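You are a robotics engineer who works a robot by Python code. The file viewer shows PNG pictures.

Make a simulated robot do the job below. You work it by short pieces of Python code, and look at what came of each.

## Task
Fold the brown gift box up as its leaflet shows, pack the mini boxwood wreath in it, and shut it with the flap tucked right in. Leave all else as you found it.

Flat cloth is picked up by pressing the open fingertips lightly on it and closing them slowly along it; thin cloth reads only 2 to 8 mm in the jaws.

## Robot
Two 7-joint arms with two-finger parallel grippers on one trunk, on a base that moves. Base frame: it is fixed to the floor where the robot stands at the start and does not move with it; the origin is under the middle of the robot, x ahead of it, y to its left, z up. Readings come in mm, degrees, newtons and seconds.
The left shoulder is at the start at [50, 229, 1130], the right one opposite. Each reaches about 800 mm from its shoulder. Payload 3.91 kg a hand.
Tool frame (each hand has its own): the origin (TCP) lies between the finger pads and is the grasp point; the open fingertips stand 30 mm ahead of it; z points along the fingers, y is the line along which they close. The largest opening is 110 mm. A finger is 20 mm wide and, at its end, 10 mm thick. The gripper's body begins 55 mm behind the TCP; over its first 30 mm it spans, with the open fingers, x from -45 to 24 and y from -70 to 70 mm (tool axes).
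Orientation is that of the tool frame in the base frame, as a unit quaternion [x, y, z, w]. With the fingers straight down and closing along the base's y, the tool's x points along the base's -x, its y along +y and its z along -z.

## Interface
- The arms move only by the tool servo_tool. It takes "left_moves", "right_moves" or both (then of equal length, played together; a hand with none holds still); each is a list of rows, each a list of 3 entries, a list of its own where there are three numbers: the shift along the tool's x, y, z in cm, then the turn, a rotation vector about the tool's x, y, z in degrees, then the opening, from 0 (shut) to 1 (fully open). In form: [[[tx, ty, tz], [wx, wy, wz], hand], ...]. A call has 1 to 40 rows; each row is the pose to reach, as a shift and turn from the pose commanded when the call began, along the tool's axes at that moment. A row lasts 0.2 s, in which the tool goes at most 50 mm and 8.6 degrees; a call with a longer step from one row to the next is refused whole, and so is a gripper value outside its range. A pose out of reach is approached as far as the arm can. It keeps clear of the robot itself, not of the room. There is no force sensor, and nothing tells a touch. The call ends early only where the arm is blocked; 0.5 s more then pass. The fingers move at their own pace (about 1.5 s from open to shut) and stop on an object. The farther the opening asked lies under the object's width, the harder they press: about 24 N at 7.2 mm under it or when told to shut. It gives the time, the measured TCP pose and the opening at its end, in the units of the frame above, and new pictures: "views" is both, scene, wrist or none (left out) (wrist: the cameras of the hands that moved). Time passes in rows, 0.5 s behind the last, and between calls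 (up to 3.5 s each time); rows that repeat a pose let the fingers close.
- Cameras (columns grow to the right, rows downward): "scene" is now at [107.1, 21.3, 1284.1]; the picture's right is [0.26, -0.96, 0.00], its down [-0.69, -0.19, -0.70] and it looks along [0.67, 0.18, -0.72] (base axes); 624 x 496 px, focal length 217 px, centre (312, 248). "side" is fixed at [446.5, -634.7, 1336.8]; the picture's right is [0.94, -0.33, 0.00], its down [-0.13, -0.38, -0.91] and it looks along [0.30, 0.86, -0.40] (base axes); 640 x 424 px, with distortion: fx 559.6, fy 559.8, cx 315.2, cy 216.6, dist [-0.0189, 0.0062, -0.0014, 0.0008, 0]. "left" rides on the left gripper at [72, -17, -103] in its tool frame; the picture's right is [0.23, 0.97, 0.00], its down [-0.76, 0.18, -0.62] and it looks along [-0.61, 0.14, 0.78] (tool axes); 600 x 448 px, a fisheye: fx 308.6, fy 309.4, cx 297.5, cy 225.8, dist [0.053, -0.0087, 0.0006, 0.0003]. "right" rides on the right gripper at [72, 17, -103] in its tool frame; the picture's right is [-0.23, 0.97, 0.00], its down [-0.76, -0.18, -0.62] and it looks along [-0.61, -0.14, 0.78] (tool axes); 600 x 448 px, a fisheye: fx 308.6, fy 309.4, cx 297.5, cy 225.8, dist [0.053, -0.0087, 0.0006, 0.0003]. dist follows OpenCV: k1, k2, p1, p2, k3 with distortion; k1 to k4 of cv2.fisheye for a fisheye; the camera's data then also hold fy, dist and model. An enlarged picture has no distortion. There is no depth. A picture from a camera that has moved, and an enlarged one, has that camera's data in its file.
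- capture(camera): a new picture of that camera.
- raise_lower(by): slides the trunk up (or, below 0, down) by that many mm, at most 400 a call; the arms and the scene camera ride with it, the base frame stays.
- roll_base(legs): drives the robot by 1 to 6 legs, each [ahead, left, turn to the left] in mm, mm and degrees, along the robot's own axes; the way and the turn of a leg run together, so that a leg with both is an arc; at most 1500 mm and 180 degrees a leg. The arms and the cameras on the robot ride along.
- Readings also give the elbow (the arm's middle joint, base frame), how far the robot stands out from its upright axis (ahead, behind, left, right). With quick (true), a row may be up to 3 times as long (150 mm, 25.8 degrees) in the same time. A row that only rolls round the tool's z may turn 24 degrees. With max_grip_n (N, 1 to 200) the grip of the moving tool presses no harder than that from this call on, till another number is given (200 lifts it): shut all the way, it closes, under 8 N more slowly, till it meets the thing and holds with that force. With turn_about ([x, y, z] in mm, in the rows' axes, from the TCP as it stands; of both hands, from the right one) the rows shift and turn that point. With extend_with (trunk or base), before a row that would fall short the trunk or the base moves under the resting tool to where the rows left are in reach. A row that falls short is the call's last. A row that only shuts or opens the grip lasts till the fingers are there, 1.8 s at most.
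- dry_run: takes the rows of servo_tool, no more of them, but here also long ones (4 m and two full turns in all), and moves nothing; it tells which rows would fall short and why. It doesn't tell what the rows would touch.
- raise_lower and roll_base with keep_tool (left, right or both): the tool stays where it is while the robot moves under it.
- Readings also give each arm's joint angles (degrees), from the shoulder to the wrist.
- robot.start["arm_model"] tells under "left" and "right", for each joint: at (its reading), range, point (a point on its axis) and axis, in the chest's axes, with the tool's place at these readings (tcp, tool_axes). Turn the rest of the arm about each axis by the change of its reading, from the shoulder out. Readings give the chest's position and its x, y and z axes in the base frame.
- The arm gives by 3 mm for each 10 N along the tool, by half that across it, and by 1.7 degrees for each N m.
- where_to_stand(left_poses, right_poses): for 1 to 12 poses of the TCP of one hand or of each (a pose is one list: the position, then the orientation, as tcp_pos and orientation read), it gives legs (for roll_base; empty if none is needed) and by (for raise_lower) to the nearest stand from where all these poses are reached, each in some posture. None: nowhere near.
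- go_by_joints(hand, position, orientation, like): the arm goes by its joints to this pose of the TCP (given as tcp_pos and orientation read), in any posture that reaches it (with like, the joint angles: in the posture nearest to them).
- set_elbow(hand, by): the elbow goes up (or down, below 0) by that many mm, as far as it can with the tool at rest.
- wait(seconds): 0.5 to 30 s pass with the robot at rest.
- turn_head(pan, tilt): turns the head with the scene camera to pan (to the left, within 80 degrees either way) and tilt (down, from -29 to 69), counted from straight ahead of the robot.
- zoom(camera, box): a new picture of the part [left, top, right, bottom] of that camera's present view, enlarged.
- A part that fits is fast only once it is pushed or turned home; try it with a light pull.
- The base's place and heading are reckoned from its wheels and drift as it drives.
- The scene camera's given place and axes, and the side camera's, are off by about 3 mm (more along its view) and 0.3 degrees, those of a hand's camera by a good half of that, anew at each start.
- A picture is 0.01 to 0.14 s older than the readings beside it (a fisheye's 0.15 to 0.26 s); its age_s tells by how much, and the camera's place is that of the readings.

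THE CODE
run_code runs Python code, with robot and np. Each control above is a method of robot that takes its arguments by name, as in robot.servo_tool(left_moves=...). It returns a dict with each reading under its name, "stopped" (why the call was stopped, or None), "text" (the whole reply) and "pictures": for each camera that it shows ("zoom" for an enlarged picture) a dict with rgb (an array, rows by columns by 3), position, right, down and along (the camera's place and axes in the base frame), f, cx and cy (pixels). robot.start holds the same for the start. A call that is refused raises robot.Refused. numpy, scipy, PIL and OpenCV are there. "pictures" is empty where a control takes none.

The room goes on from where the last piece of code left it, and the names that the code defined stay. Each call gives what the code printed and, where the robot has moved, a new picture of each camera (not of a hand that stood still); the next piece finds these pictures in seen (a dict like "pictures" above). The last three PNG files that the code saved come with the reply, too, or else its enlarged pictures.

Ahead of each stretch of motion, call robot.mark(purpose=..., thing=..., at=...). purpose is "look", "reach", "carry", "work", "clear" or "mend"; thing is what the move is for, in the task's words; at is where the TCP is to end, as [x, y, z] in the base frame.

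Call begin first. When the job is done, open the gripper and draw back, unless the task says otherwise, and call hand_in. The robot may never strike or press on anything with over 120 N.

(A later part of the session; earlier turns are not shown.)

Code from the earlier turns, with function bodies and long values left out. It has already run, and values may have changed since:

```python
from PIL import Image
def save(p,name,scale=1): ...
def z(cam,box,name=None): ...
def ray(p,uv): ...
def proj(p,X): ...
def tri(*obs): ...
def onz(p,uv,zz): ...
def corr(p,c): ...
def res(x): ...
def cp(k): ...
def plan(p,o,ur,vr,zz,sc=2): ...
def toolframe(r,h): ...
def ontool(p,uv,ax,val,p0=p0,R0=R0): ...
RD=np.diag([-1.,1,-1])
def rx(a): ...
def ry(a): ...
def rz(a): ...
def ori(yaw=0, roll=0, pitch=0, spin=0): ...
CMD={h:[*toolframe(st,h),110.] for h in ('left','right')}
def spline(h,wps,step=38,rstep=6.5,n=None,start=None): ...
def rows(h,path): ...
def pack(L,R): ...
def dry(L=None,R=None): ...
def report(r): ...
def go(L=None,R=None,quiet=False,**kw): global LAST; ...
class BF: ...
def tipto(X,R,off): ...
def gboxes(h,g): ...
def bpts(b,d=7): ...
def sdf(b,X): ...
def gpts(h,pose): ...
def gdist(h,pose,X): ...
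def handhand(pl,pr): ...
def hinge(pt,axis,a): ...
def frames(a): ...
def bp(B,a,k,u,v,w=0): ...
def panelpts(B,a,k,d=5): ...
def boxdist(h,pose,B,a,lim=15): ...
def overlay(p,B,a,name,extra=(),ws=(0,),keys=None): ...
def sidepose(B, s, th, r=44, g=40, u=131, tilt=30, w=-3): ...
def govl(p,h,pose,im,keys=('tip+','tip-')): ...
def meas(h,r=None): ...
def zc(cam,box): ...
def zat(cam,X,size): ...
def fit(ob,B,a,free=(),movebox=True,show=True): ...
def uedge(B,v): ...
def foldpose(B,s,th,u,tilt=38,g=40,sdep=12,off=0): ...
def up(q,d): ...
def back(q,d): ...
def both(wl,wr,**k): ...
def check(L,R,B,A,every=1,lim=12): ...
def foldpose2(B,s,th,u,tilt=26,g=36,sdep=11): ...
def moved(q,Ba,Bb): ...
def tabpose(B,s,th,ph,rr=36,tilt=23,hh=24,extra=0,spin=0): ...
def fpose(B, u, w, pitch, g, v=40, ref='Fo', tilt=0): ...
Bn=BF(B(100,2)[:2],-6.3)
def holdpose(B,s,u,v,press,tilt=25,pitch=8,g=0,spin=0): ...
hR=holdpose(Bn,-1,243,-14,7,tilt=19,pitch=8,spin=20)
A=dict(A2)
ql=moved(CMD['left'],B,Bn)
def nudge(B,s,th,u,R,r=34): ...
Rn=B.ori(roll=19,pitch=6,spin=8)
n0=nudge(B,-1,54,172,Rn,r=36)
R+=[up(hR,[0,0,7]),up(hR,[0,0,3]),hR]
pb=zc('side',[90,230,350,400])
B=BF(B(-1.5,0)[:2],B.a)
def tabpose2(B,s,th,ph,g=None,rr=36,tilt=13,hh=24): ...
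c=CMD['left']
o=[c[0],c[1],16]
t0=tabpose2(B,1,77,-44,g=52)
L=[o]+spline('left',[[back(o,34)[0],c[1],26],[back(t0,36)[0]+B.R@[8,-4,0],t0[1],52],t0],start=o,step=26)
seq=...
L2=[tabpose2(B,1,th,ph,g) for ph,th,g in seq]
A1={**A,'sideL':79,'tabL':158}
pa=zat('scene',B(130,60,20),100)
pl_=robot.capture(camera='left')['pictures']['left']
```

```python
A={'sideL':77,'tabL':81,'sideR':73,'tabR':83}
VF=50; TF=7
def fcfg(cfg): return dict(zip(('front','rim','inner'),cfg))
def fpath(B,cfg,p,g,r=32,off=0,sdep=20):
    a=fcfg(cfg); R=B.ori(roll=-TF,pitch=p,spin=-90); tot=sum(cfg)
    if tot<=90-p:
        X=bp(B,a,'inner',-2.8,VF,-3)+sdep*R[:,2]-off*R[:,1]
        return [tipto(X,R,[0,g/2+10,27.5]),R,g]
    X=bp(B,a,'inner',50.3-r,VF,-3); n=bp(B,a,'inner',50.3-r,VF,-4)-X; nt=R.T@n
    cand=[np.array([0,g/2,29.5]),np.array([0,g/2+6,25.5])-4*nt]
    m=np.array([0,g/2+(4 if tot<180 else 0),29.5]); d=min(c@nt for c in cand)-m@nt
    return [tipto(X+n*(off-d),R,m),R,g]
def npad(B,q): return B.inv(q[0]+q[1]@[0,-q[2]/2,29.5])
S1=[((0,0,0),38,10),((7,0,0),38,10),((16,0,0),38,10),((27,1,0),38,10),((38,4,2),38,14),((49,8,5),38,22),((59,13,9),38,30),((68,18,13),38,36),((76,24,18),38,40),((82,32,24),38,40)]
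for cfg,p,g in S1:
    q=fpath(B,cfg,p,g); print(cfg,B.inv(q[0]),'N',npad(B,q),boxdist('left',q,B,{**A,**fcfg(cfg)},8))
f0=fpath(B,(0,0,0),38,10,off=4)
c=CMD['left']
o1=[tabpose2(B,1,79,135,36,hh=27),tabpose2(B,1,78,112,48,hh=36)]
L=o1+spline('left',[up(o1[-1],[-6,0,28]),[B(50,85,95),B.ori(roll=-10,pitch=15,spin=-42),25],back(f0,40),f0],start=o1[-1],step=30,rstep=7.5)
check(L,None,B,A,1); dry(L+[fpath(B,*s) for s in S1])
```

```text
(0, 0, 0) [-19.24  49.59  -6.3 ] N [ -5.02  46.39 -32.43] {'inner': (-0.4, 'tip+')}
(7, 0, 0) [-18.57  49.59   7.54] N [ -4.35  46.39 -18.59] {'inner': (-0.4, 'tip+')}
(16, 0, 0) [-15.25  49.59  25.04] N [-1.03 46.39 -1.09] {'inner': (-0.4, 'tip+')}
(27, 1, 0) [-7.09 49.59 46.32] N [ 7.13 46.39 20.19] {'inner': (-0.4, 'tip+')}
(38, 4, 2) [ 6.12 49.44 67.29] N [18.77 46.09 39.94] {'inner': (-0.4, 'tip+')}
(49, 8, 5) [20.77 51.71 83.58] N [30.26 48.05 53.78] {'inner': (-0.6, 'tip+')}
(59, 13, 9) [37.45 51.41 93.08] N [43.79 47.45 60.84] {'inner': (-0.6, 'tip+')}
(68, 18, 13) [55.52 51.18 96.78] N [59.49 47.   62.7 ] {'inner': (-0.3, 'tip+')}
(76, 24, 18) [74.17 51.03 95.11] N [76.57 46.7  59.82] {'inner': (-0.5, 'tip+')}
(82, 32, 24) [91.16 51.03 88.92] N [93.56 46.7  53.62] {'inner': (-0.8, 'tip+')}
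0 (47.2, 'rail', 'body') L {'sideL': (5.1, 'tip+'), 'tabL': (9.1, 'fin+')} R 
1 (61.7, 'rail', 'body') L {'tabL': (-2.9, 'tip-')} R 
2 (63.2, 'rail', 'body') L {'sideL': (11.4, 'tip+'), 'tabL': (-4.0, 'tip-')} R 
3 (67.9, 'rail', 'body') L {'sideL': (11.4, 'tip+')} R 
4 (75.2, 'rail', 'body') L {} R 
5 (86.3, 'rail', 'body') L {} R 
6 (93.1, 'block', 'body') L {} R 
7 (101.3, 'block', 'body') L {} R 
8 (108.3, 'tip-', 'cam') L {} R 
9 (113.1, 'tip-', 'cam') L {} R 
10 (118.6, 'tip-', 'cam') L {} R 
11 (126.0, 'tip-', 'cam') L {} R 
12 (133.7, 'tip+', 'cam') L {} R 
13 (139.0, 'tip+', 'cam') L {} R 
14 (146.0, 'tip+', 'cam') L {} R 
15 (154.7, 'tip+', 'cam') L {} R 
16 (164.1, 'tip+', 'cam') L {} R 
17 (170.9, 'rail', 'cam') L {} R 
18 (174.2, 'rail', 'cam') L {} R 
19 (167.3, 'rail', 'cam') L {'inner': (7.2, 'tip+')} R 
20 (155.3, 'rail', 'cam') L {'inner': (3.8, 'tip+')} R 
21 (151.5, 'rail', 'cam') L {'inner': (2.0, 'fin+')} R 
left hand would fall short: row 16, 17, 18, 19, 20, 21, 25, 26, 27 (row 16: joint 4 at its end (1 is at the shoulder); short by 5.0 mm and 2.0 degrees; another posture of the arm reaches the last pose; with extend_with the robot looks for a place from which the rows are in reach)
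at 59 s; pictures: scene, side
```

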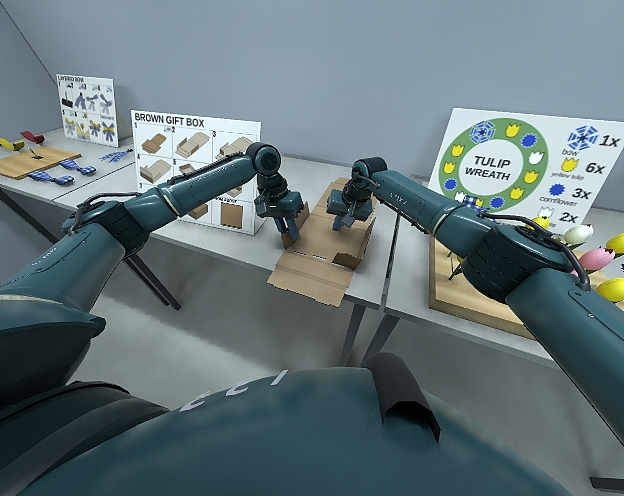

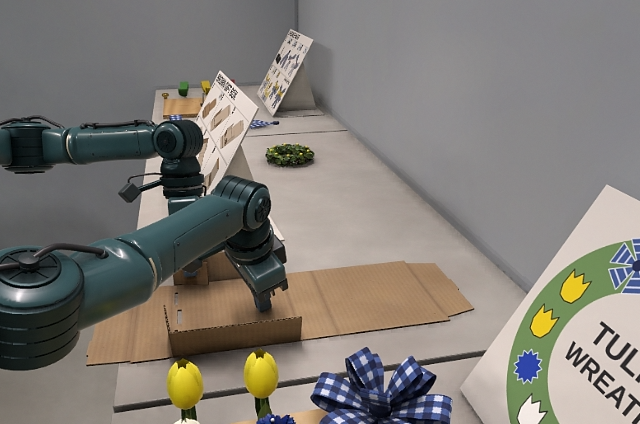

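```python
def fpath(B,cfg,p,g,tf=7,r=33,off=0,sdep=16):
    a=fcfg(cfg); R=B.ori(roll=-tf,pitch=p,spin=-90); tot=sum(cfg)
    if tot<=90-p:
        X=bp(B,a,'inner',-2.8,VF,-3)+sdep*R[:,2]-off*R[:,1]
        return [tipto(X,R,[0,g/2+10,27.5]),R,g]
    X=bp(B,a,'inner',50.3-r,VF,-3); n=bp(B,a,'inner',50.3-r,VF,-4)-X; nt=R.T@n
    cand=[np.array([0,g/2,29.5]),np.array([0,g/2+6,25.5])-4*nt]
    m=np.array([0,g/2+(4 if tot<180 else 0),29.5]); d=min(c@nt for c in cand)-m@nt
    return [tipto(X+n*(off-d),R,m),R,g]
S1=[((0,0,0),31,6,-6),((7,0,0),31,6,-6),((16,0,0),31,6,-6),((27,1,0),31,6,-6),((38,4,2),32,6,-5),((49,8,5),33,14,-3),((59,13,9),35,24,0),((68,18,13),37,33,3),((76,24,18),38,40,5),((82,32,24),38,40,7)]
f0=fpath(B,(0,0,0),31,6,-6,off=4)
L=o1+spline('left',[up(o1[-1],[-6,0,28]),[B(55,80,88),B.ori(roll=-5,pitch=12,spin=-45),25],back(f0,30),f0],start=o1[-1],step=30,rstep=7.5)
check(L[-6:],None,B,A,1); dry(L+[fpath(B,*s) for s in S1]); print(len(L))
```

```text
0 (134.6, 'rail', 'cam') L {} R 
1 (140.0, 'rail', 'cam') L {} R 
2 (145.8, 'rail', 'cam') L {} R 
3 (147.3, 'rail', 'cam') L {'inner': (7.9, 'tip+')} R 
4 (139.1, 'rail', 'cam') L {'inner': (4.0, 'tip+')} R 
5 (136.5, 'rail', 'cam') L {'inner': (3.5, 'tip+')} R 
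left hand would fall short: row 18, 19, 20 (row 18: joint 4 at its end (1 is at the shoulder); short by 4.0 mm and 1.0 degrees; another posture of the arm reaches the last pose; with extend_with the robot looks for a place from which the rows are in reach)
22
at 59 s; pictures: scene, side
```

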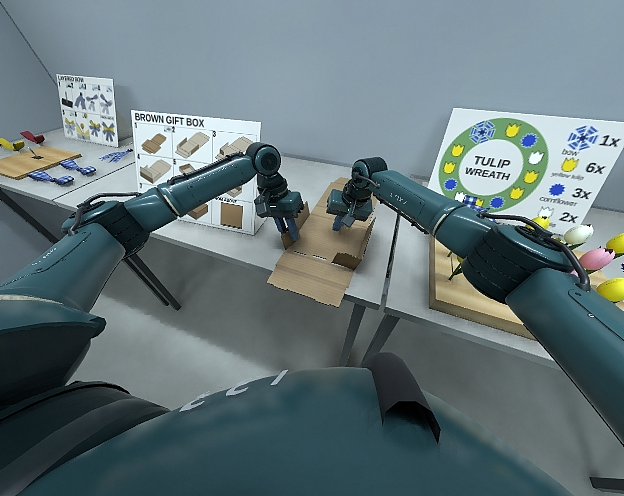

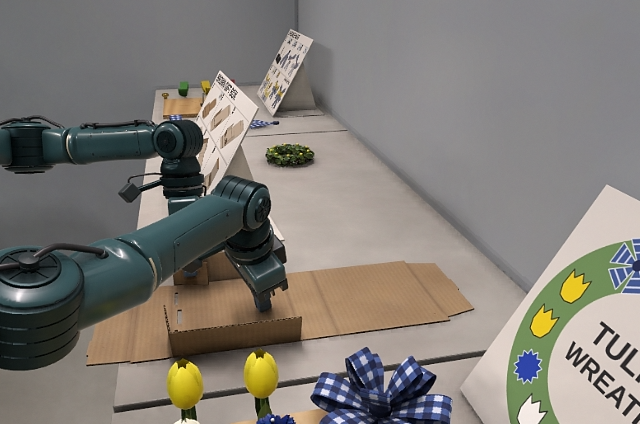

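```python
fa=fpose(B,-9,12,22,6,v=VF,tilt=-5)
L=o1+spline('left',[up(o1[-1],[-6,0,28]),[B(50,78,85),B.ori(roll=-4,pitch=9,spin=-48),25],fa,f0],start=o1[-1],step=30,rstep=7.5)
check(L[-7:],None,B,A,1); r=dry(L+[fpath(B,*s) for s in S1]); print(len(L))
if 'every row' in r['text']:
    robot.mark(purpose='reach',thing='front flap of the gift box',at=f0[0].tolist())
    r=go(L)
    pa=zat('scene',B(110,0),150); Image.fromarray(govl(pa,'left',meas('left'),overlay(pa,B,A,None))).save('a.png')
    pb=zc('side',[60,230,320,400]); overlay(pb,B,A,'b.png')
    pl_=robot.capture(camera='left')['pictures']['left']; overlay(pl_,B,A,'c.png',keys=['base','sideL','tabL','tabR','front','inner'])
```

```text
0 (121.0, 'block', 'cam') L {} R 
1 (123.9, 'rail', 'cam') L {} R 
2 (126.8, 'rail', 'cam') L {} R 
3 (129.3, 'body', 'cam') L {} R 
4 (133.7, 'rail', 'cam') L {'inner': (1.7, 'tip+')} R 
5 (135.6, 'rail', 'cam') L {'inner': (2.2, 'tip+')} R 
6 (136.5, 'rail', 'cam') L {'inner': (3.5, 'tip+')} R 
every row is in reach
22
left pos [348.5 175.9 850.3] err [-1.01  1.14 -0.6 ] rot err [ 0.31  0.05 -0.03] gap 6.2 q [61.3, 53.9, -91.2, 141.7, 28.8, -89.8, -9.1] elbow [222.1, 467.4, 1030.8]
right pos [610.6  82.5 883.8] err [1.21 0.57 6.88] rot err [ 0.05 -0.32  0.2 ] gap 0.1 q [78.6, -6.7, -78.3, 39.1, -101.6, 69.3, -148.9] elbow [349.4, -171.0, 1070.1]
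t 63.8 stopped None chest [-1.3, 0.4, 1126.0]
at 64 s; pictures: scene, left, side, a.png, b.png, c.png
```

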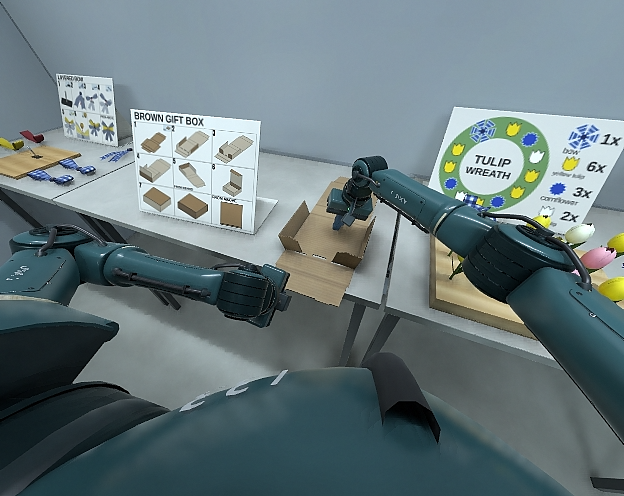

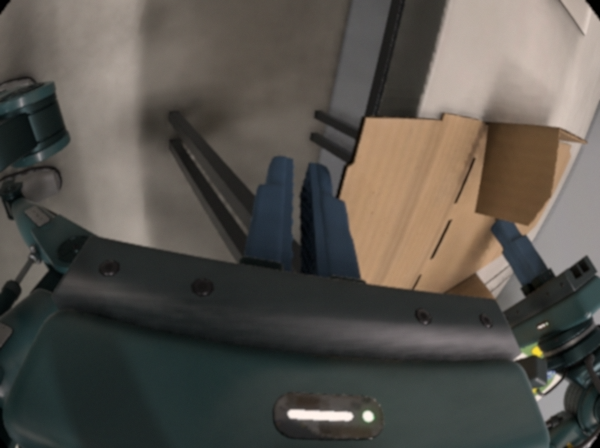

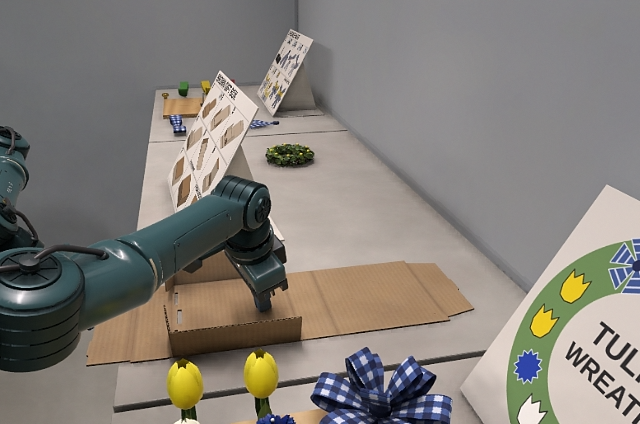

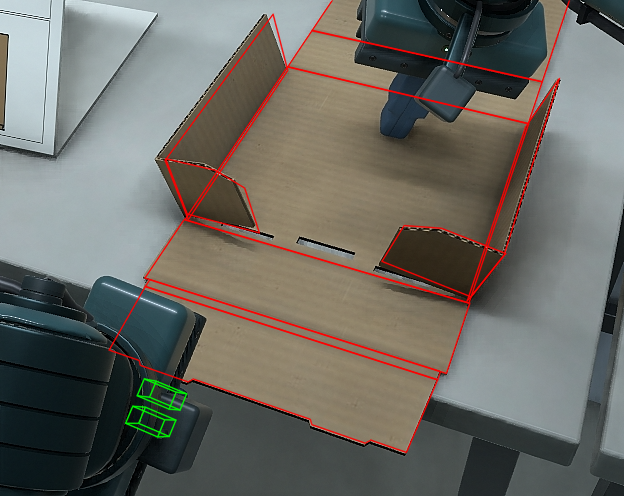

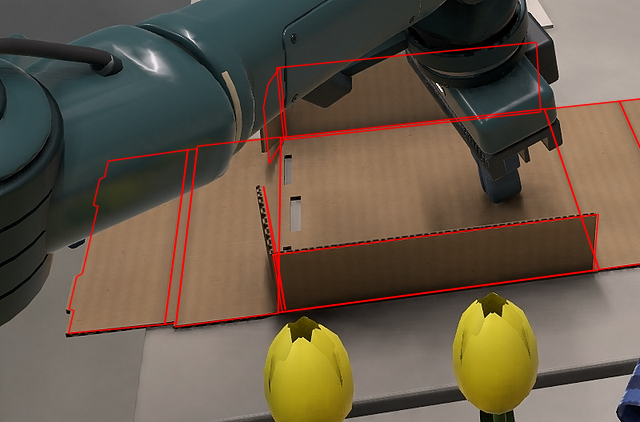

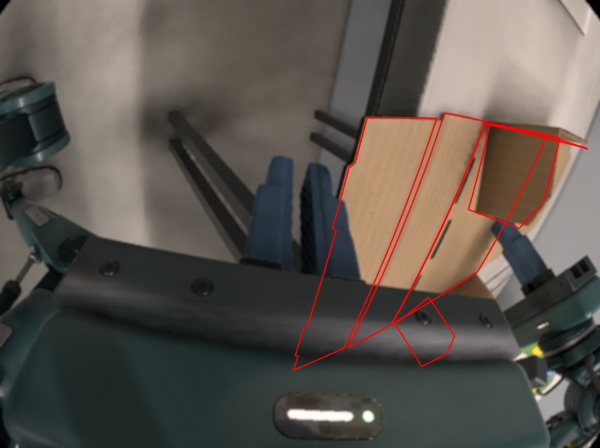

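```python
A={'sideL':73,'tabL':82,'sideR':73,'tabR':82}
L=[fpath(B,*s) for s in S1[:8]]
robot.mark(purpose='work',thing='front wall of the gift box',at=L[-1][0].tolist())
r=go(L)
def look(A1,keys=('base','tabL','tabR','front','rim','inner','sideL','sideR')):
    global pa,pb,pl_
    pa=zat('scene',B(115,0,30),110); overlay(pa,B,A1,'a.png',keys=keys)
    pb=zc('side',[110,250,270,370]); overlay(pb,B,A1,'b.png',keys=keys)
    pl_=robot.capture(camera='left')['pictures']['left']; overlay(pl_,B,A1,'c.png',keys=keys)
look({**A,**fcfg(S1[7][0])})
```

```text
left pos [428.  165.6 952.2] err [-1.37 -1.05  0.05] rot err [ 0.19  0.   -0.11] gap 32.8 q [71.5, 55.6, -76.3, 135.0, 47.3, -81.8, -17.1] elbow [230.0, 472.7, 1077.8]
right pos [610.6  82.6 883.8] err [1.21 0.67 6.88] rot err [ 0.05 -0.32  0.2 ] gap 0.1 q [78.2, -6.9, -78.5, 38.7, -101.7, 68.8, -149.2] elbow [349.0, -170.7, 1074.6]
t 65.9 stopped None chest [-2.0, 0.2, 1131.2]
at 66 s; pictures: scene, left, side, a.png, b.png, c.png
```

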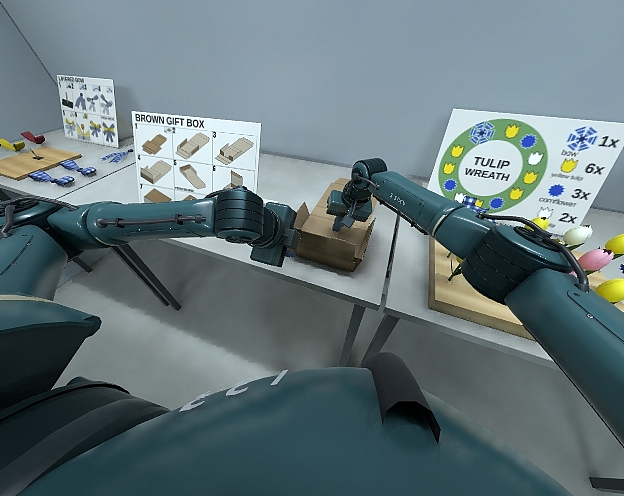

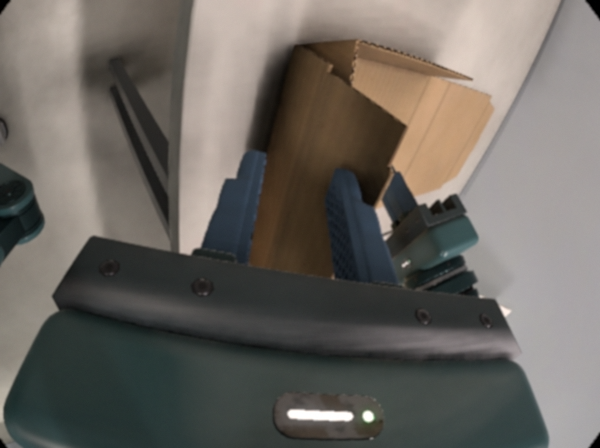

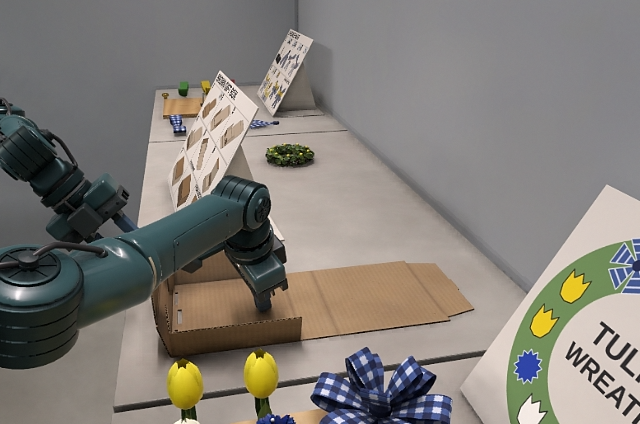

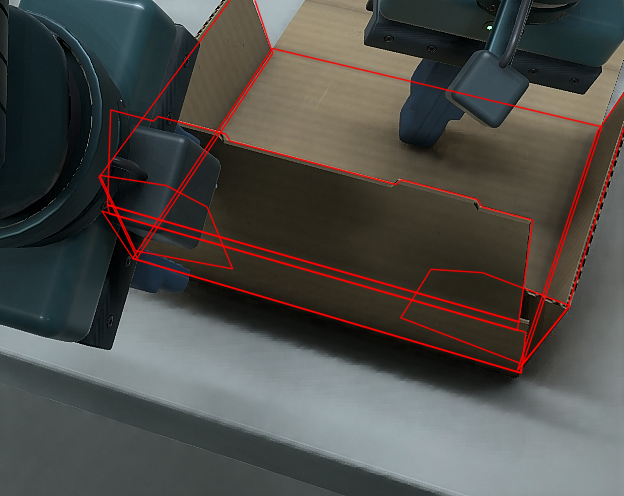

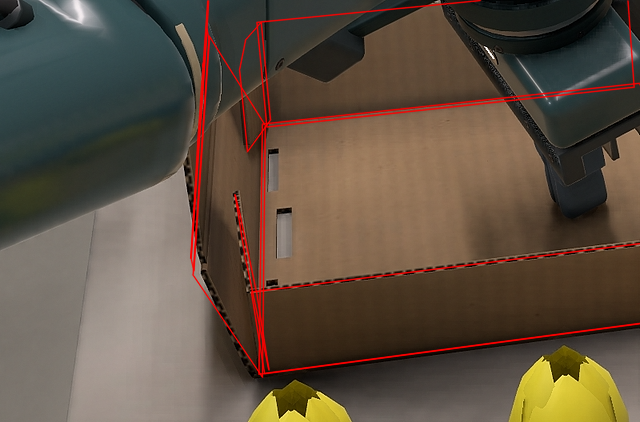

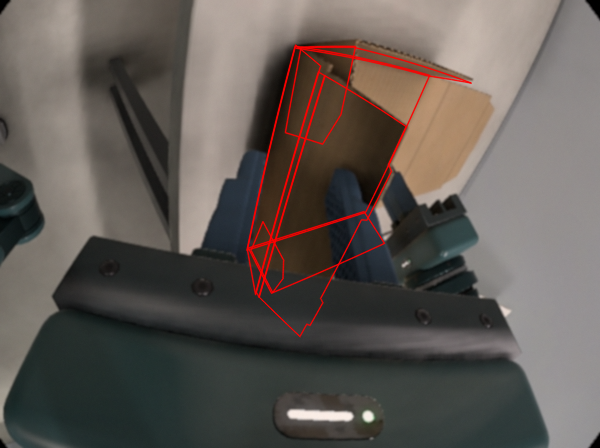

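```python
ob=[(pa,(532,221),('inner',0,-90.2,-1.5)),(pa,(531,322),('front',56.3,-97,-1.5)),(pb,(204,272),('front',56.3,-97,-1.5)),(pl_,(406,126),('inner',0,90.2,-1.5)),(pl_,(331,65),('front',56.3,97,-1.5))]
_,A1=fit(ob,B,{**A,'front':75,'rim':8,'inner':4},['front','inner'],False)
S2=[((81,11,7),38,36,4),((86,18,12),38,40,5),((89,27,19),38,40,6),((90,36,27),37,40,7),((90,43,33),33,44,7)]
S3=[((90,48,38),27,44,7),((90,53,43),20,44,7),((90,58,48),13,40,7),((90,63,53),6,40,7),((90,68,58),0,36,7),((90,75,65),0,32,7),((90,81,73),0,26,7),((90,86,81),0,19,7),((90,90,90),0,10,7)]
for s in S2+S3:
    q=fpath(B,*s); print(s,B.inv(q[0]),'N',npad(B,q),handhand(q,CMD['right']),boxdist('left',q,B,{**A,**fcfg(s[0]),'sideL':88,'sideR':88,'tabL':90,'tabR':90},4))
```

```text
B [367.19 122.62 852.8 ] -6.3 {'sideL': 73.0, 'tabL': 82.0, 'sideR': 73.0, 'tabR': 82.0, 'front': 74.8, 'rim': 8.0, 'inner': 7.1} res mm [-0.4 -0.1 -1.1 -0.3  0.4 -0.9  0.   1.5 -1.3  1.2]
((81, 11, 7), 38, 36, 4) [ 68.17  50.68 101.11] N [72.15 48.28 66.87] (74.8, 'tip+', 'cam') {'inner': (-0.5, 'tip+')}
((86, 18, 12), 38, 40, 5) [83.24 50.74 97.91] N [85.64 47.64 62.49] (68.1, 'tip+', 'body') {'inner': (-0.7, 'tip+')}
((89, 27, 19), 38, 40, 6) [97.37 50.89 91.31] N [99.78 47.17 55.94] (58.0, 'tip+', 'body') {'inner': (-0.6, 'tip+')}
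((90, 36, 27), 37, 40, 7) [105.72  51.11  83.73] N [107.5   46.77  48.39] (53.1, 'tip+', 'rail') {'front': (1.7, 'tip-'), 'inner': (-0.6, 'tip+')}
((90, 43, 33), 33, 44, 7) [108.27  51.29  78.48] N [105.88  46.81  42.03] (51.2, 'tip+', 'rail') {'front': (3.3, 'tip-'), 'inner': (-0.4, 'tip+')}
((90, 48, 38), 27, 44, 7) [111.31  51.76  76.63] N [105.1   47.34  40.63] (51.5, 'tip+', 'rail') {'inner': (-0.2, 'tip+')}
((90, 53, 43), 20, 44, 7) [117.7   52.46  74.6 ] N [107.12  48.17  39.62] (40.8, 'rail', 'body') {'front': (2.1, 'tip-'), 'inner': (-0.7, 'tip+')}
((90, 58, 48), 13, 40, 7) [121.8   52.95  72.49] N [108.95  48.9   39.49] (32.2, 'rail', 'body') {'tabL': (3.2, 'tip-'), 'front': (0.6, 'tip-'), 'inner': (-0.7, 'tip+')}
((90, 63, 53), 6, 40, 7) [123.39  53.32  69.55] N [106.58  49.49  38.36] (26.3, 'rail', 'body') {'front': (2.6, 'tip-'), 'inner': (-0.7, 'tip+')}
((90, 68, 58), 0, 36, 7) [125.84  53.6   66.24] N [107.84  50.    36.96] (20.4, 'rail', 'body') {'front': (1.4, 'tip-'), 'rim': (2.3, 'tip-'), 'inner': (-0.6, 'tip+')}
((90, 75, 65), 0, 32, 7) [122.86  53.6   59.42] N [106.86  50.    30.14] (19.7, 'rail', 'body') {'front': (2.3, 'tip-'), 'rim': (3.5, 'fin-'), 'inner': (-0.5, 'tip+')}
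((90, 81, 73), 0, 26, 7) [119.44  53.6   54.12] N [106.44  50.    24.84] (20.0, 'rail', 'body') {'front': (2.8, 'fin-'), 'inner': (-0.3, 'tip+')}
((90, 86, 81), 0, 19, 7) [116.07  53.6   50.78] N [106.57  50.    21.5 ] (21.5, 'rail', 'body') {'front': (2.6, 'fin-'), 'inner': (-0.2, 'tip+')}
((90, 90, 90), 0, 10, 7) [113.2   53.6   49.18] N [108.2  50.   19.9] (23.1, 'rail', 'body') {'tabL': (3.2, 'fin+'), 'front': (1.0, 'fin-'), 'rim': (1.5, 'fin+'), 'inner': (-0.0, 'fin+')}
at 66 s; pictures: none, as the robot has not moved
```

```python
from scipy.optimize import brentq
def fpathN(B,cfg,p,g,tf=7,un=109.3):
    r_=brentq(lambda r_:npad(B,fpath(B,cfg,p,g,tf,r=r_))[0]-un,10,60); return fpath(B,cfg,p,g,tf,r=r_),r_
L=[fpath(B,*s) for s in [((81,11,7),38,36,4),((86,18,12),38,40,5),((89,27,19),38,40,6),((90,36,27),37,40,7)]]
for s in [((90,43,33),33,40),((90,48,38),27,40)]:
    q,r_=fpathN(B,*s); L.append(q); print(r_)
robot.mark(purpose='work',thing='front wall roll-over panel',at=L[-1][0].tolist())
r=go(L)
look({**A,**fcfg((90,48,38)),'sideL':85,'sideR':85,'tabL':90,'tabR':90})
```

```text
33.06583063003888
33.640080553383484
left pos [484.7 162.1 936.2] err [-1.22  0.4   5.82] rot err [-0.18 -1.24 -0.51] gap 40.7 q [72.2, 50.1, -74.7, 116.9, 59.9, -75.9, -29.0] elbow [253.5, 453.7, 1071.9]
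right pos [610.5  82.4 883.8] err [1.11 0.47 6.88] rot err [ 0.06 -0.43  0.18] gap 0.1 q [78.1, -6.9, -78.5, 38.6, -101.7, 68.7, -149.2] elbow [349.0, -170.7, 1074.6]
t 67.5 stopped None chest [-2.4, -0.3, 1131.3]
at 68 s; pictures: scene, left, side, a.png, b.png, c.png
```

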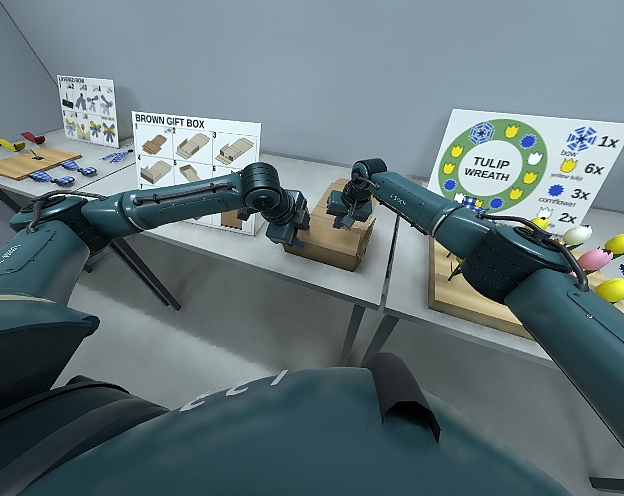

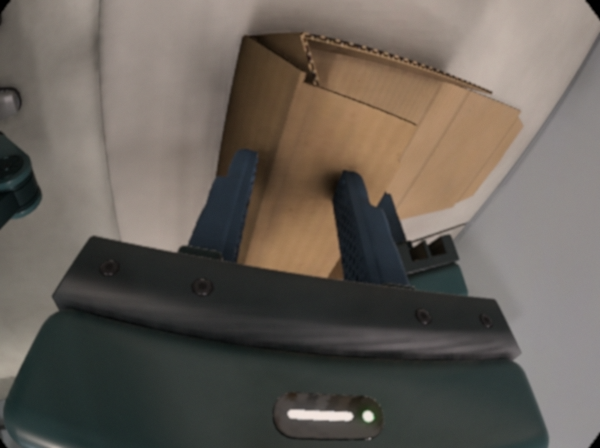

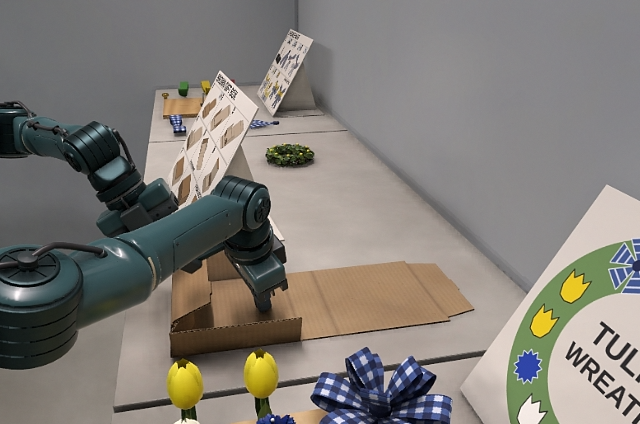

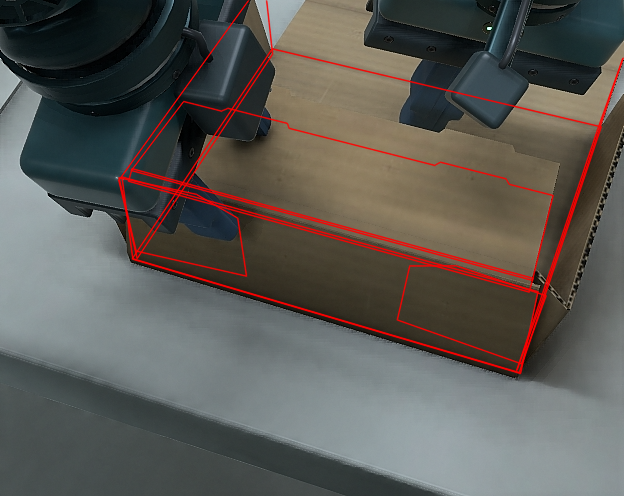

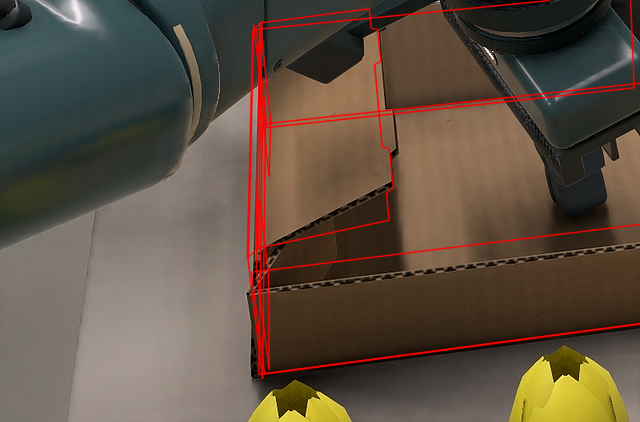

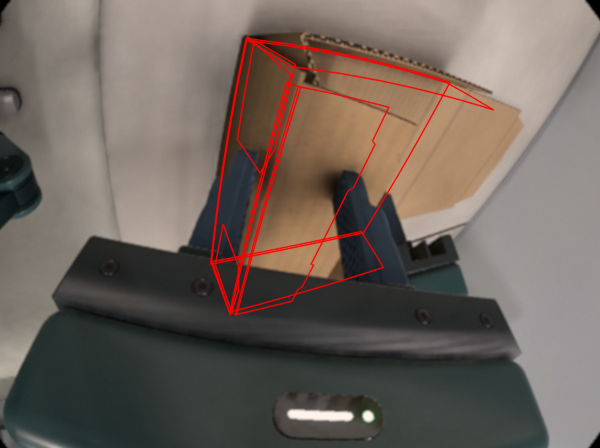

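```python
pa=zat('scene',B(125,-85,40),45); save(pa,'a.png')
pb=zc('side',[160,280,240,365]); save(pb,'b.png')
pc_=z('left',[230,15,400,150]); save(pc_,'c.png')
pr=robot.capture(camera='right')['pictures']['right']
```

```text
at 68 s; pictures: a.png, b.png, c.png
```

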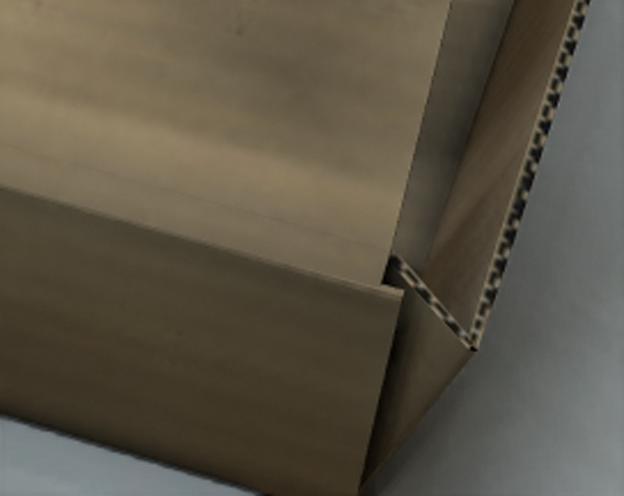

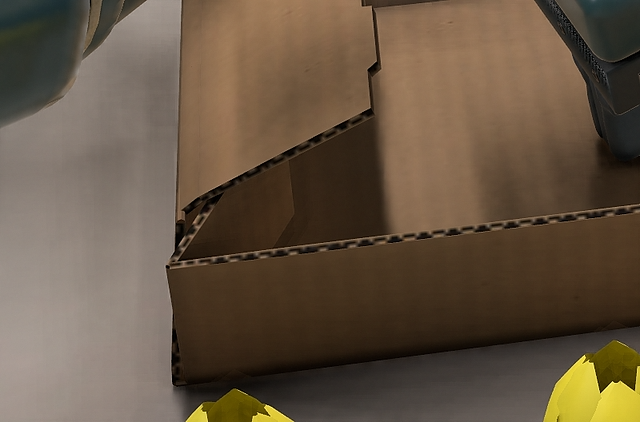

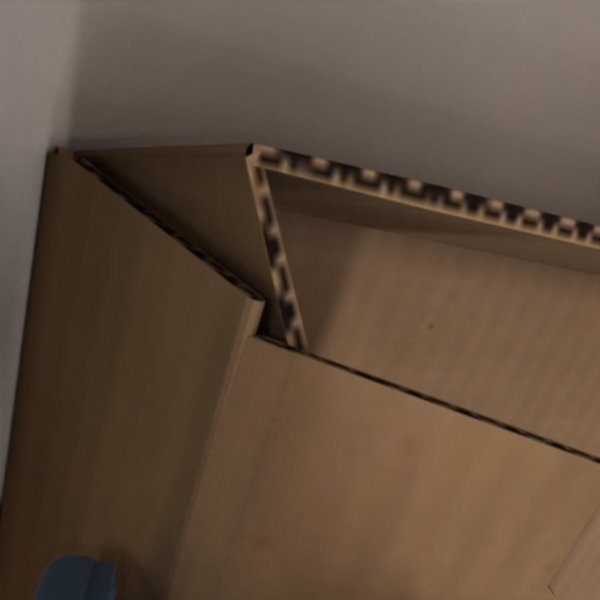

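```python
pa2=zat('scene',B(115,0,30),110); pb2=zc('side',[110,250,270,370])
ob=[(pa,(475,349),('sideR',113.5,-147.3,-1.5)),(pa,(402,293),('front',56.3,-97,-1.5)),(pb,(293,216),('tabR',54,-99.5,-1.5)),(pb,(168,265),('sideR',113.5,-147.3,-1.5)),(pb,(372,112),('inner',0,-90.2,-1.5)),(pa2,(559,164),('inner',0,-90.2,-1.5)),
(pc_,(251,152),('sideL',113.5,147.3,-1.5)),(pc_,(260,300),('front',56.3,97,-1.5)),(pl_,(417,124),('inner',0,90.2,-1.5))]
_,A1=fit(ob,B,{**A,'front':90,'rim':40,'inner':30,'tabR':115,'tabL':110},['front','rim','inner','tabR','sideR','sideL'],False)
A1['tabL']=110
overlay(pa,B,A1,'a.png'); overlay(pb,B,A1,'b.png'); overlay(pc_,B,A1,'c.png',keys=['tabL','sideL','front','rim','inner'])
for k in ('tabR','tabL'):
    s=1 if k=='tabL' else -1
    print(k,[B.inv(bp(B,A1,k,u,s*v,-1.5)) for u,v in ((113,147),(73.4,146.6),(54,137),(54,99.5))])
print([B.inv(bp(B,A1,'inner',u,0,0)) for u in (50.3,40,30,20,0)])
```

```text
B [367.19 122.62 852.8 ] -6.3 {'sideL': 71.9, 'tabL': 110.0, 'sideR': 73.4, 'tabR': 120.1, 'front': 97.5, 'rim': 32.9, 'inner': 28.5} res mm [ 0.  -0.9  0.6 -1.6 -0.1  0.2  1.6  0.6  0.5 -0.5  0.4 -0.3 -2.3 -0.2 -1.4  1.8 -1.5  0.6]
tabR [array([ 113.75, -110.51,   47.02]), array([133.62, -77.57,  56.42]), array([143.36, -58.75,  52.01]), array([143.36, -48.04,  16.08])]
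tabL [array([113.67, 111.72,  46.66]), array([127.22,  76.22,  57.82]), array([133.85,  55.91,  54.34]), array([133.85,  44.28,  18.69])]
[array([122.25,   0.  ,  55.6 ]), array([131.86,  -0.  ,  59.31]), array([141.19,   0.  ,  62.91]), array([150.52,  -0.  ,  66.51]), array([169.18,  -0.  ,  73.72])]
at 68 s; pictures: a.png, b.png, c.png
```

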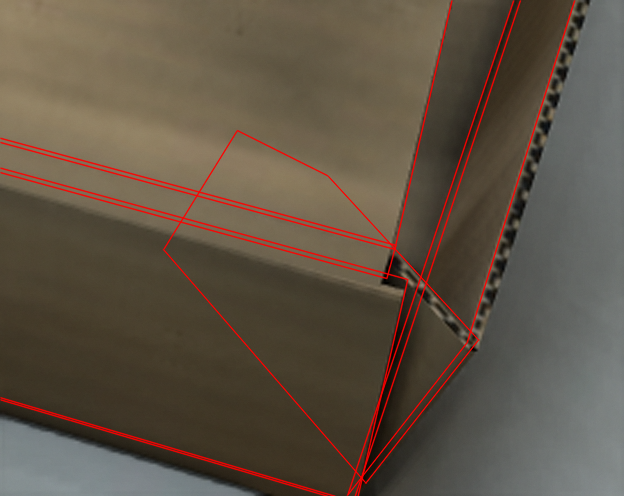

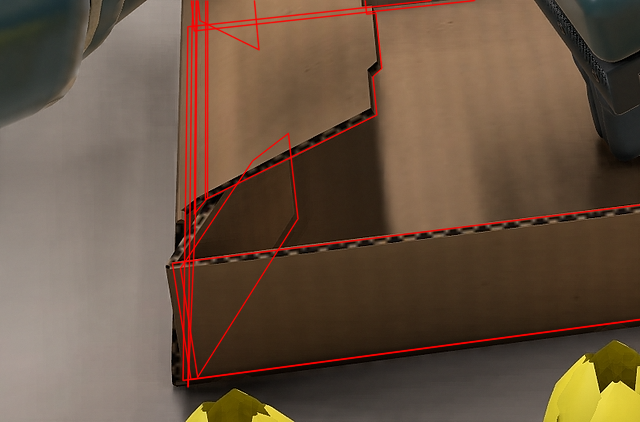

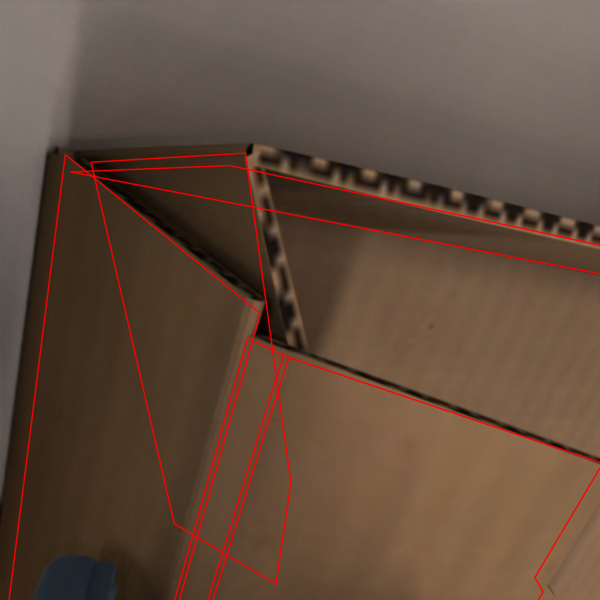

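```python
m=meas('left')
def fedge(B,q): return B.inv(q[0]+q[1]@[0,q[2]/2,29.5])
print('F',fedge(B,m),'N',npad(B,m),'cmd F',fedge(B,CMD['left']))
H=B.inv(bp(B,A1,'inner',50.3,VF,-1.5)); print(H,np.linalg.norm(fedge(B,m)-H))
for cfg in [(92,33,28),(87,32,27),(88,38,33),(88,45,39),(88,52,45),(88,60,52),(88,68,60)]:
    print(cfg,[B.inv(bp(B,fcfg(cfg),'inner',50.3-r_,VF,-3))[[0,2]] for r_ in (26,30)])
```

```text
F [144.34  49.76  67.18] N [108.46  47.82  48.05] cmd F [144.94  49.78  60.5 ]
[121.71  50.    57.  ] 24.809832228569622
(92, 33, 28) [array([138.53,  70.92]), array([142.09,  72.74])]
(87, 32, 27) [array([131.48,  73.86]), array([134.79,  76.09])]
(88, 38, 33) [array([136.06,  68.44]), array([139.8 ,  69.87])]
(88, 45, 39) [array([138.43,  62.36]), array([142.39,  62.92])]
(88, 52, 45) [array([139.43,  55.95]), array([143.41,  55.6 ])]
(88, 60, 52) [array([138.83,  48.56]), array([142.59,  47.2 ])]
(88, 68, 60) [array([136.2 ,  41.24]), array([139.43,  38.89])]
at 68 s; pictures: none, as the robot has not moved
```

```python
def fe(u,w,p,g=40,tf=7): return fpose(B,u,w,p,g,v=VF,ref='Fp',tilt=tf)
L=[fe(143,64,28),fe(138.5,68,29),fe(134,71,30),fe(132,72,30)]
robot.mark(purpose='mend',thing='corner tabs behind the front wall',at=L[-1][0].tolist())
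r=go(L)
def look2(A1):
    global pa,pb,pc_,pl_,pa2
    pa=zat('scene',B(125,-80,40),56); pb=zc('side',[150,270,240,365]); pc_=z('left',[230,5,430,165]); pl_=robot.capture(camera='left')['pictures']['left']
    overlay(pa,B,A1,'a.png',keys=['tabR','front','inner']); overlay(pb,B,A1,'b.png',keys=['tabR','front','inner']); overlay(pc_,B,A1,'c.png',keys=['tabL','front','inner'])
    m=meas('left'); print('F',fedge(B,m),'N',npad(B,m),'cmd F',fedge(B,CMD['left']))
look2({**A,'front':87,'rim':32,'inner':27,'tabR':92,'tabL':92})
```

```text
left pos [473.4 164.  942.7] err [1.19 0.76 2.47] rot err [-0.25 -0.59 -0.31] gap 40.3 q [71.7, 52.2, -74.3, 121.4, 57.4, -75.9, -26.0] elbow [244.1, 461.1, 1074.6]
right pos [610.6  82.4 883.8] err [1.21 0.47 6.88] rot err [ 0.05 -0.32  0.2 ] gap 0.1 q [78.1, -6.9, -78.5, 38.7, -101.7, 68.8, -149.2] elbow [349.0, -170.7, 1074.6]
t 68.8 stopped None chest [-2.1, 0.1, 1131.2]
F [133.38  50.68  74.9 ] N [98.69 48.34 54.53] cmd F [132.  50.  72.]
at 69 s; pictures: scene, left, side, a.png, b.png, c.png
```

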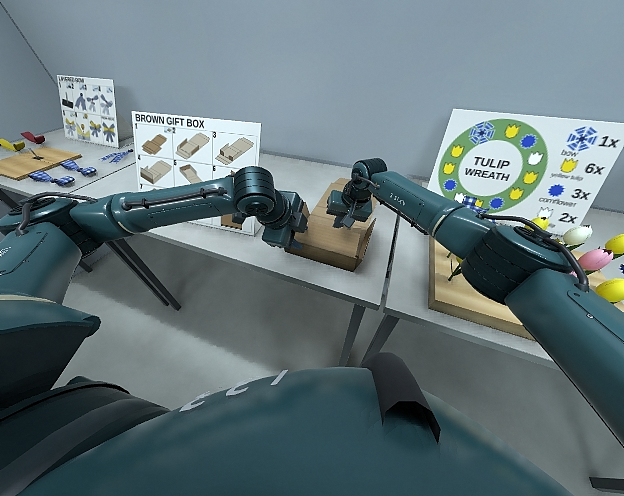

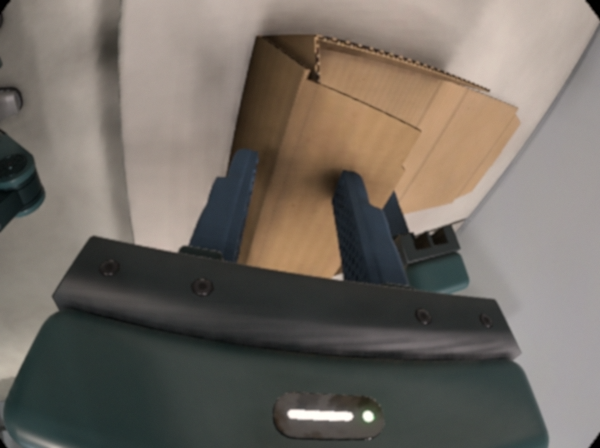

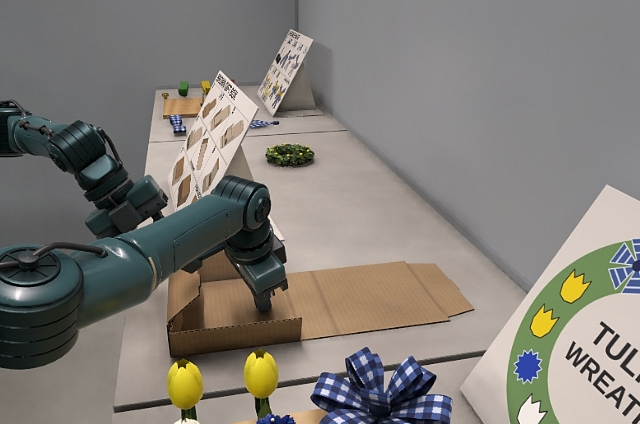

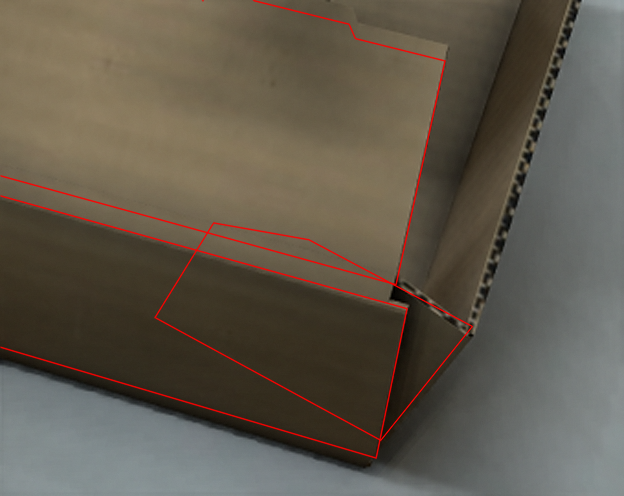

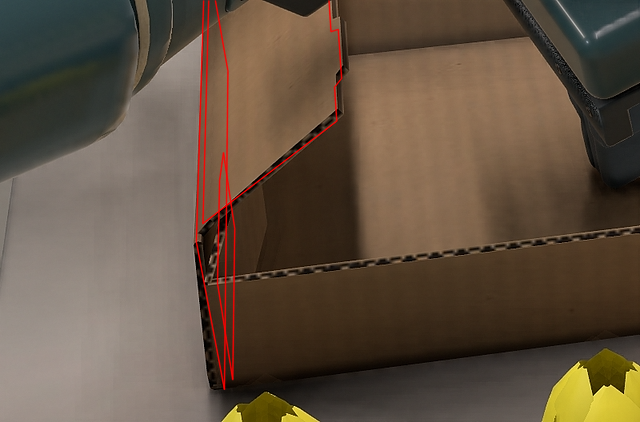

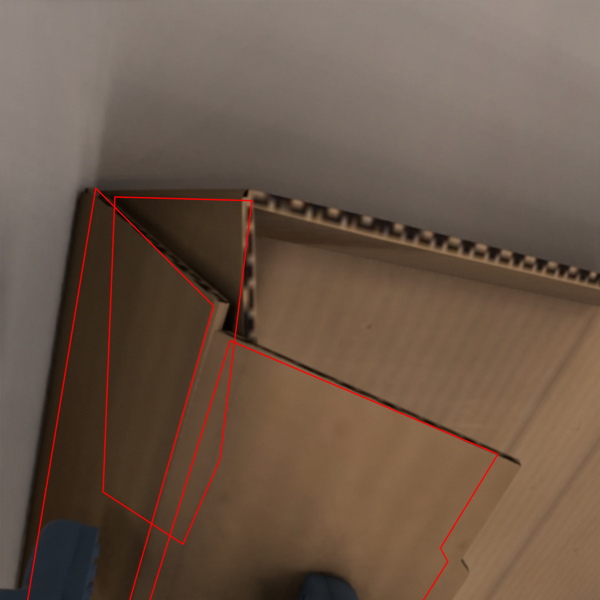

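```python
ob=[(pa,(471,333),('sideR',113.5,-147.3,-1.5)),(pa,(407,308),('front',56.3,-97,-3)),(pa,(447,45),('inner',0,-90.2,-3)),(pb,(267,228),('tabR',54,-99.5,0)),(pb,(196,243),('front',56.3,-97,-3)),(pb,(336,112),('inner',0,-90.2,-3)),
(pc_,(249,196),('sideL',113.5,147.3,-1.5)),(pc_,(228,302),('front',56.3,97,0)),(pc_,(520,462),('inner',0,90.2,-3))]
_,A1=fit(ob,B,{**A,'front':88,'rim':32,'inner':27,'tabR':102,'tabL':100},['front','rim','inner','tabR','sideR','sideL'],False)
def swing(Fc,sig,psi,tau,g):
    # F pad edge at Fc; panel slope sig; yaw psi about the panel normal; tau tips the near finger down
    R=B.R@ry(-sig)@rz(psi)@ry(-tau)@rz(-90)@RD
    return [tipto(B(*Fc),R,[0,g/2,29.5]),R,g]
W=[swing((132.3,50,72),31,0,0,47)]
for psi,tau,g in [(-6,3,55),(-13,6,63),(-20,9,71),(-27,12,79),(-34,15,86),(-41,18,90),(-48,21,90),(-55,24,90),(-62,27,90),(-69,30,86),(-75,32,80),(-79,34,74),(-80,36,68),(-80,37,62)]:
    W.append(swing((132.5,50,72),31,psi,tau,g))
for q in W: print(B.inv(q[0]),'N',npad(B,q),handhand(q,CMD['right']),boxdist('left',q,B,A1,8))
def leaf(h,q):
    X=np.vstack(list(gpts(h,q).values())); X=X[X[:,2]<1130]
    dx=(524+(X[:,2]-850)*0.556-X[:,0])*0.874; dy=315-X[:,1]
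    return round(float(np.where((dx>0)&(dy>0),np.hypot(dx,dy),np.maximum(dx,dy)).min()),1)
print([leaf('left',q) for q in W]); dry(W)
```

```text
B [367.19 122.62 852.8 ] -6.3 {'sideL': 73.1, 'tabL': 100.0, 'sideR': 73.1, 'tabR': 102.1, 'front': 90.1, 'rim': 37.5, 'inner': 16.2} res mm [ 0.3 -0.5 -0.1  0.1  0.2  0.1 -0.   0.1 -0.1 -0.4  0.7 -0.6 -0.7 -0.1  0.   1.  -1.1  0.6]
[96.96 50.   85.18] N [92.01 50.   47.79] (59.1, 'tip+', 'rail') {'inner': (-1.0, 'tip+')}
[93.34 53.03 81.16] N [87.16 55.74 41.4 ] (59.7, 'tip+', 'rail') {'inner': (-0.8, 'tip+')}
[90.35 57.74 77.06] N [83.56 64.09 34.91] (60.8, 'tip+', 'rail') {'inner': (-0.6, 'tip+')}
[88.39 63.57 73.01] N [81.74 73.98 28.54] (62.1, 'tip+', 'rail') {'inner': (-0.5, 'tip+')}
[87.68 70.33 69.15] N [81.94 85.08 22.46] (63.1, 'tip+', 'rail') {'inner': (-0.4, 'tip+')}
[88.61 77.5  65.89] N [84.93 96.45 17.45] (63.1, 'tip+', 'rail') {'inner': (-0.4, 'tip+')}
[91.63 84.06 63.95] N [ 91.45 106.16  14.89] (62.4, 'tip+', 'rail') {'inner': (-0.6, 'tip+')}
[96.46 89.08 63.66] N [100.92 112.44  15.4 ] (61.8, 'tip+', 'rail') {'inner': (-0.8, 'tip+')}
[101.94  93.5   63.72] N [110.93 117.35  16.33] (61.4, 'tip+', 'rail') {'inner': (-0.4, 'tip+')}
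[107.96  97.23  64.09] N [121.27 120.8   17.59] (61.2, 'tip+', 'rail') {'inner': (-0.1, 'tip+')}
[114.45  98.54  65.87] N [131.77 119.53  21.4 ] (61.2, 'tip+', 'rail') {'inner': (-0.0, 'tip+')}
[119.54  97.87  68.67] N [139.28 115.53  26.62] (61.3, 'tip+', 'body') {'sideL': (7.6, 'tip-'), 'inner': (-0.0, 'tip+')}
[122.85  96.3   70.59] N [143.78 110.22  30.5 ] (61.4, 'tip+', 'body') {'sideL': (2.4, 'tip-'), 'inner': (-0.2, 'tip+')}
[123.83  94.16  71.32] N [144.9  104.18  32.82] (61.6, 'tip+', 'body') {'sideL': (-2.8, 'tip-'), 'inner': (-0.1, 'tip+')}
[123.65  91.87  72.4 ] N [144.35  98.76  35.59] (61.6, 'tip+', 'body') {'sideL': (-4.9, 'tip-'), 'tabL': (6.4, 'fin-'), 'inner': (-0.1, 'tip+')}
[155.7, 156.3, 147.7, 136.7, 124.2, 110.8, 98.4, 89.2, 81.1, 71.4, 64.7, 55.6, 50.3, 48.0, 48.3]
every row is in reach
at 69 s; pictures: scene, side
```

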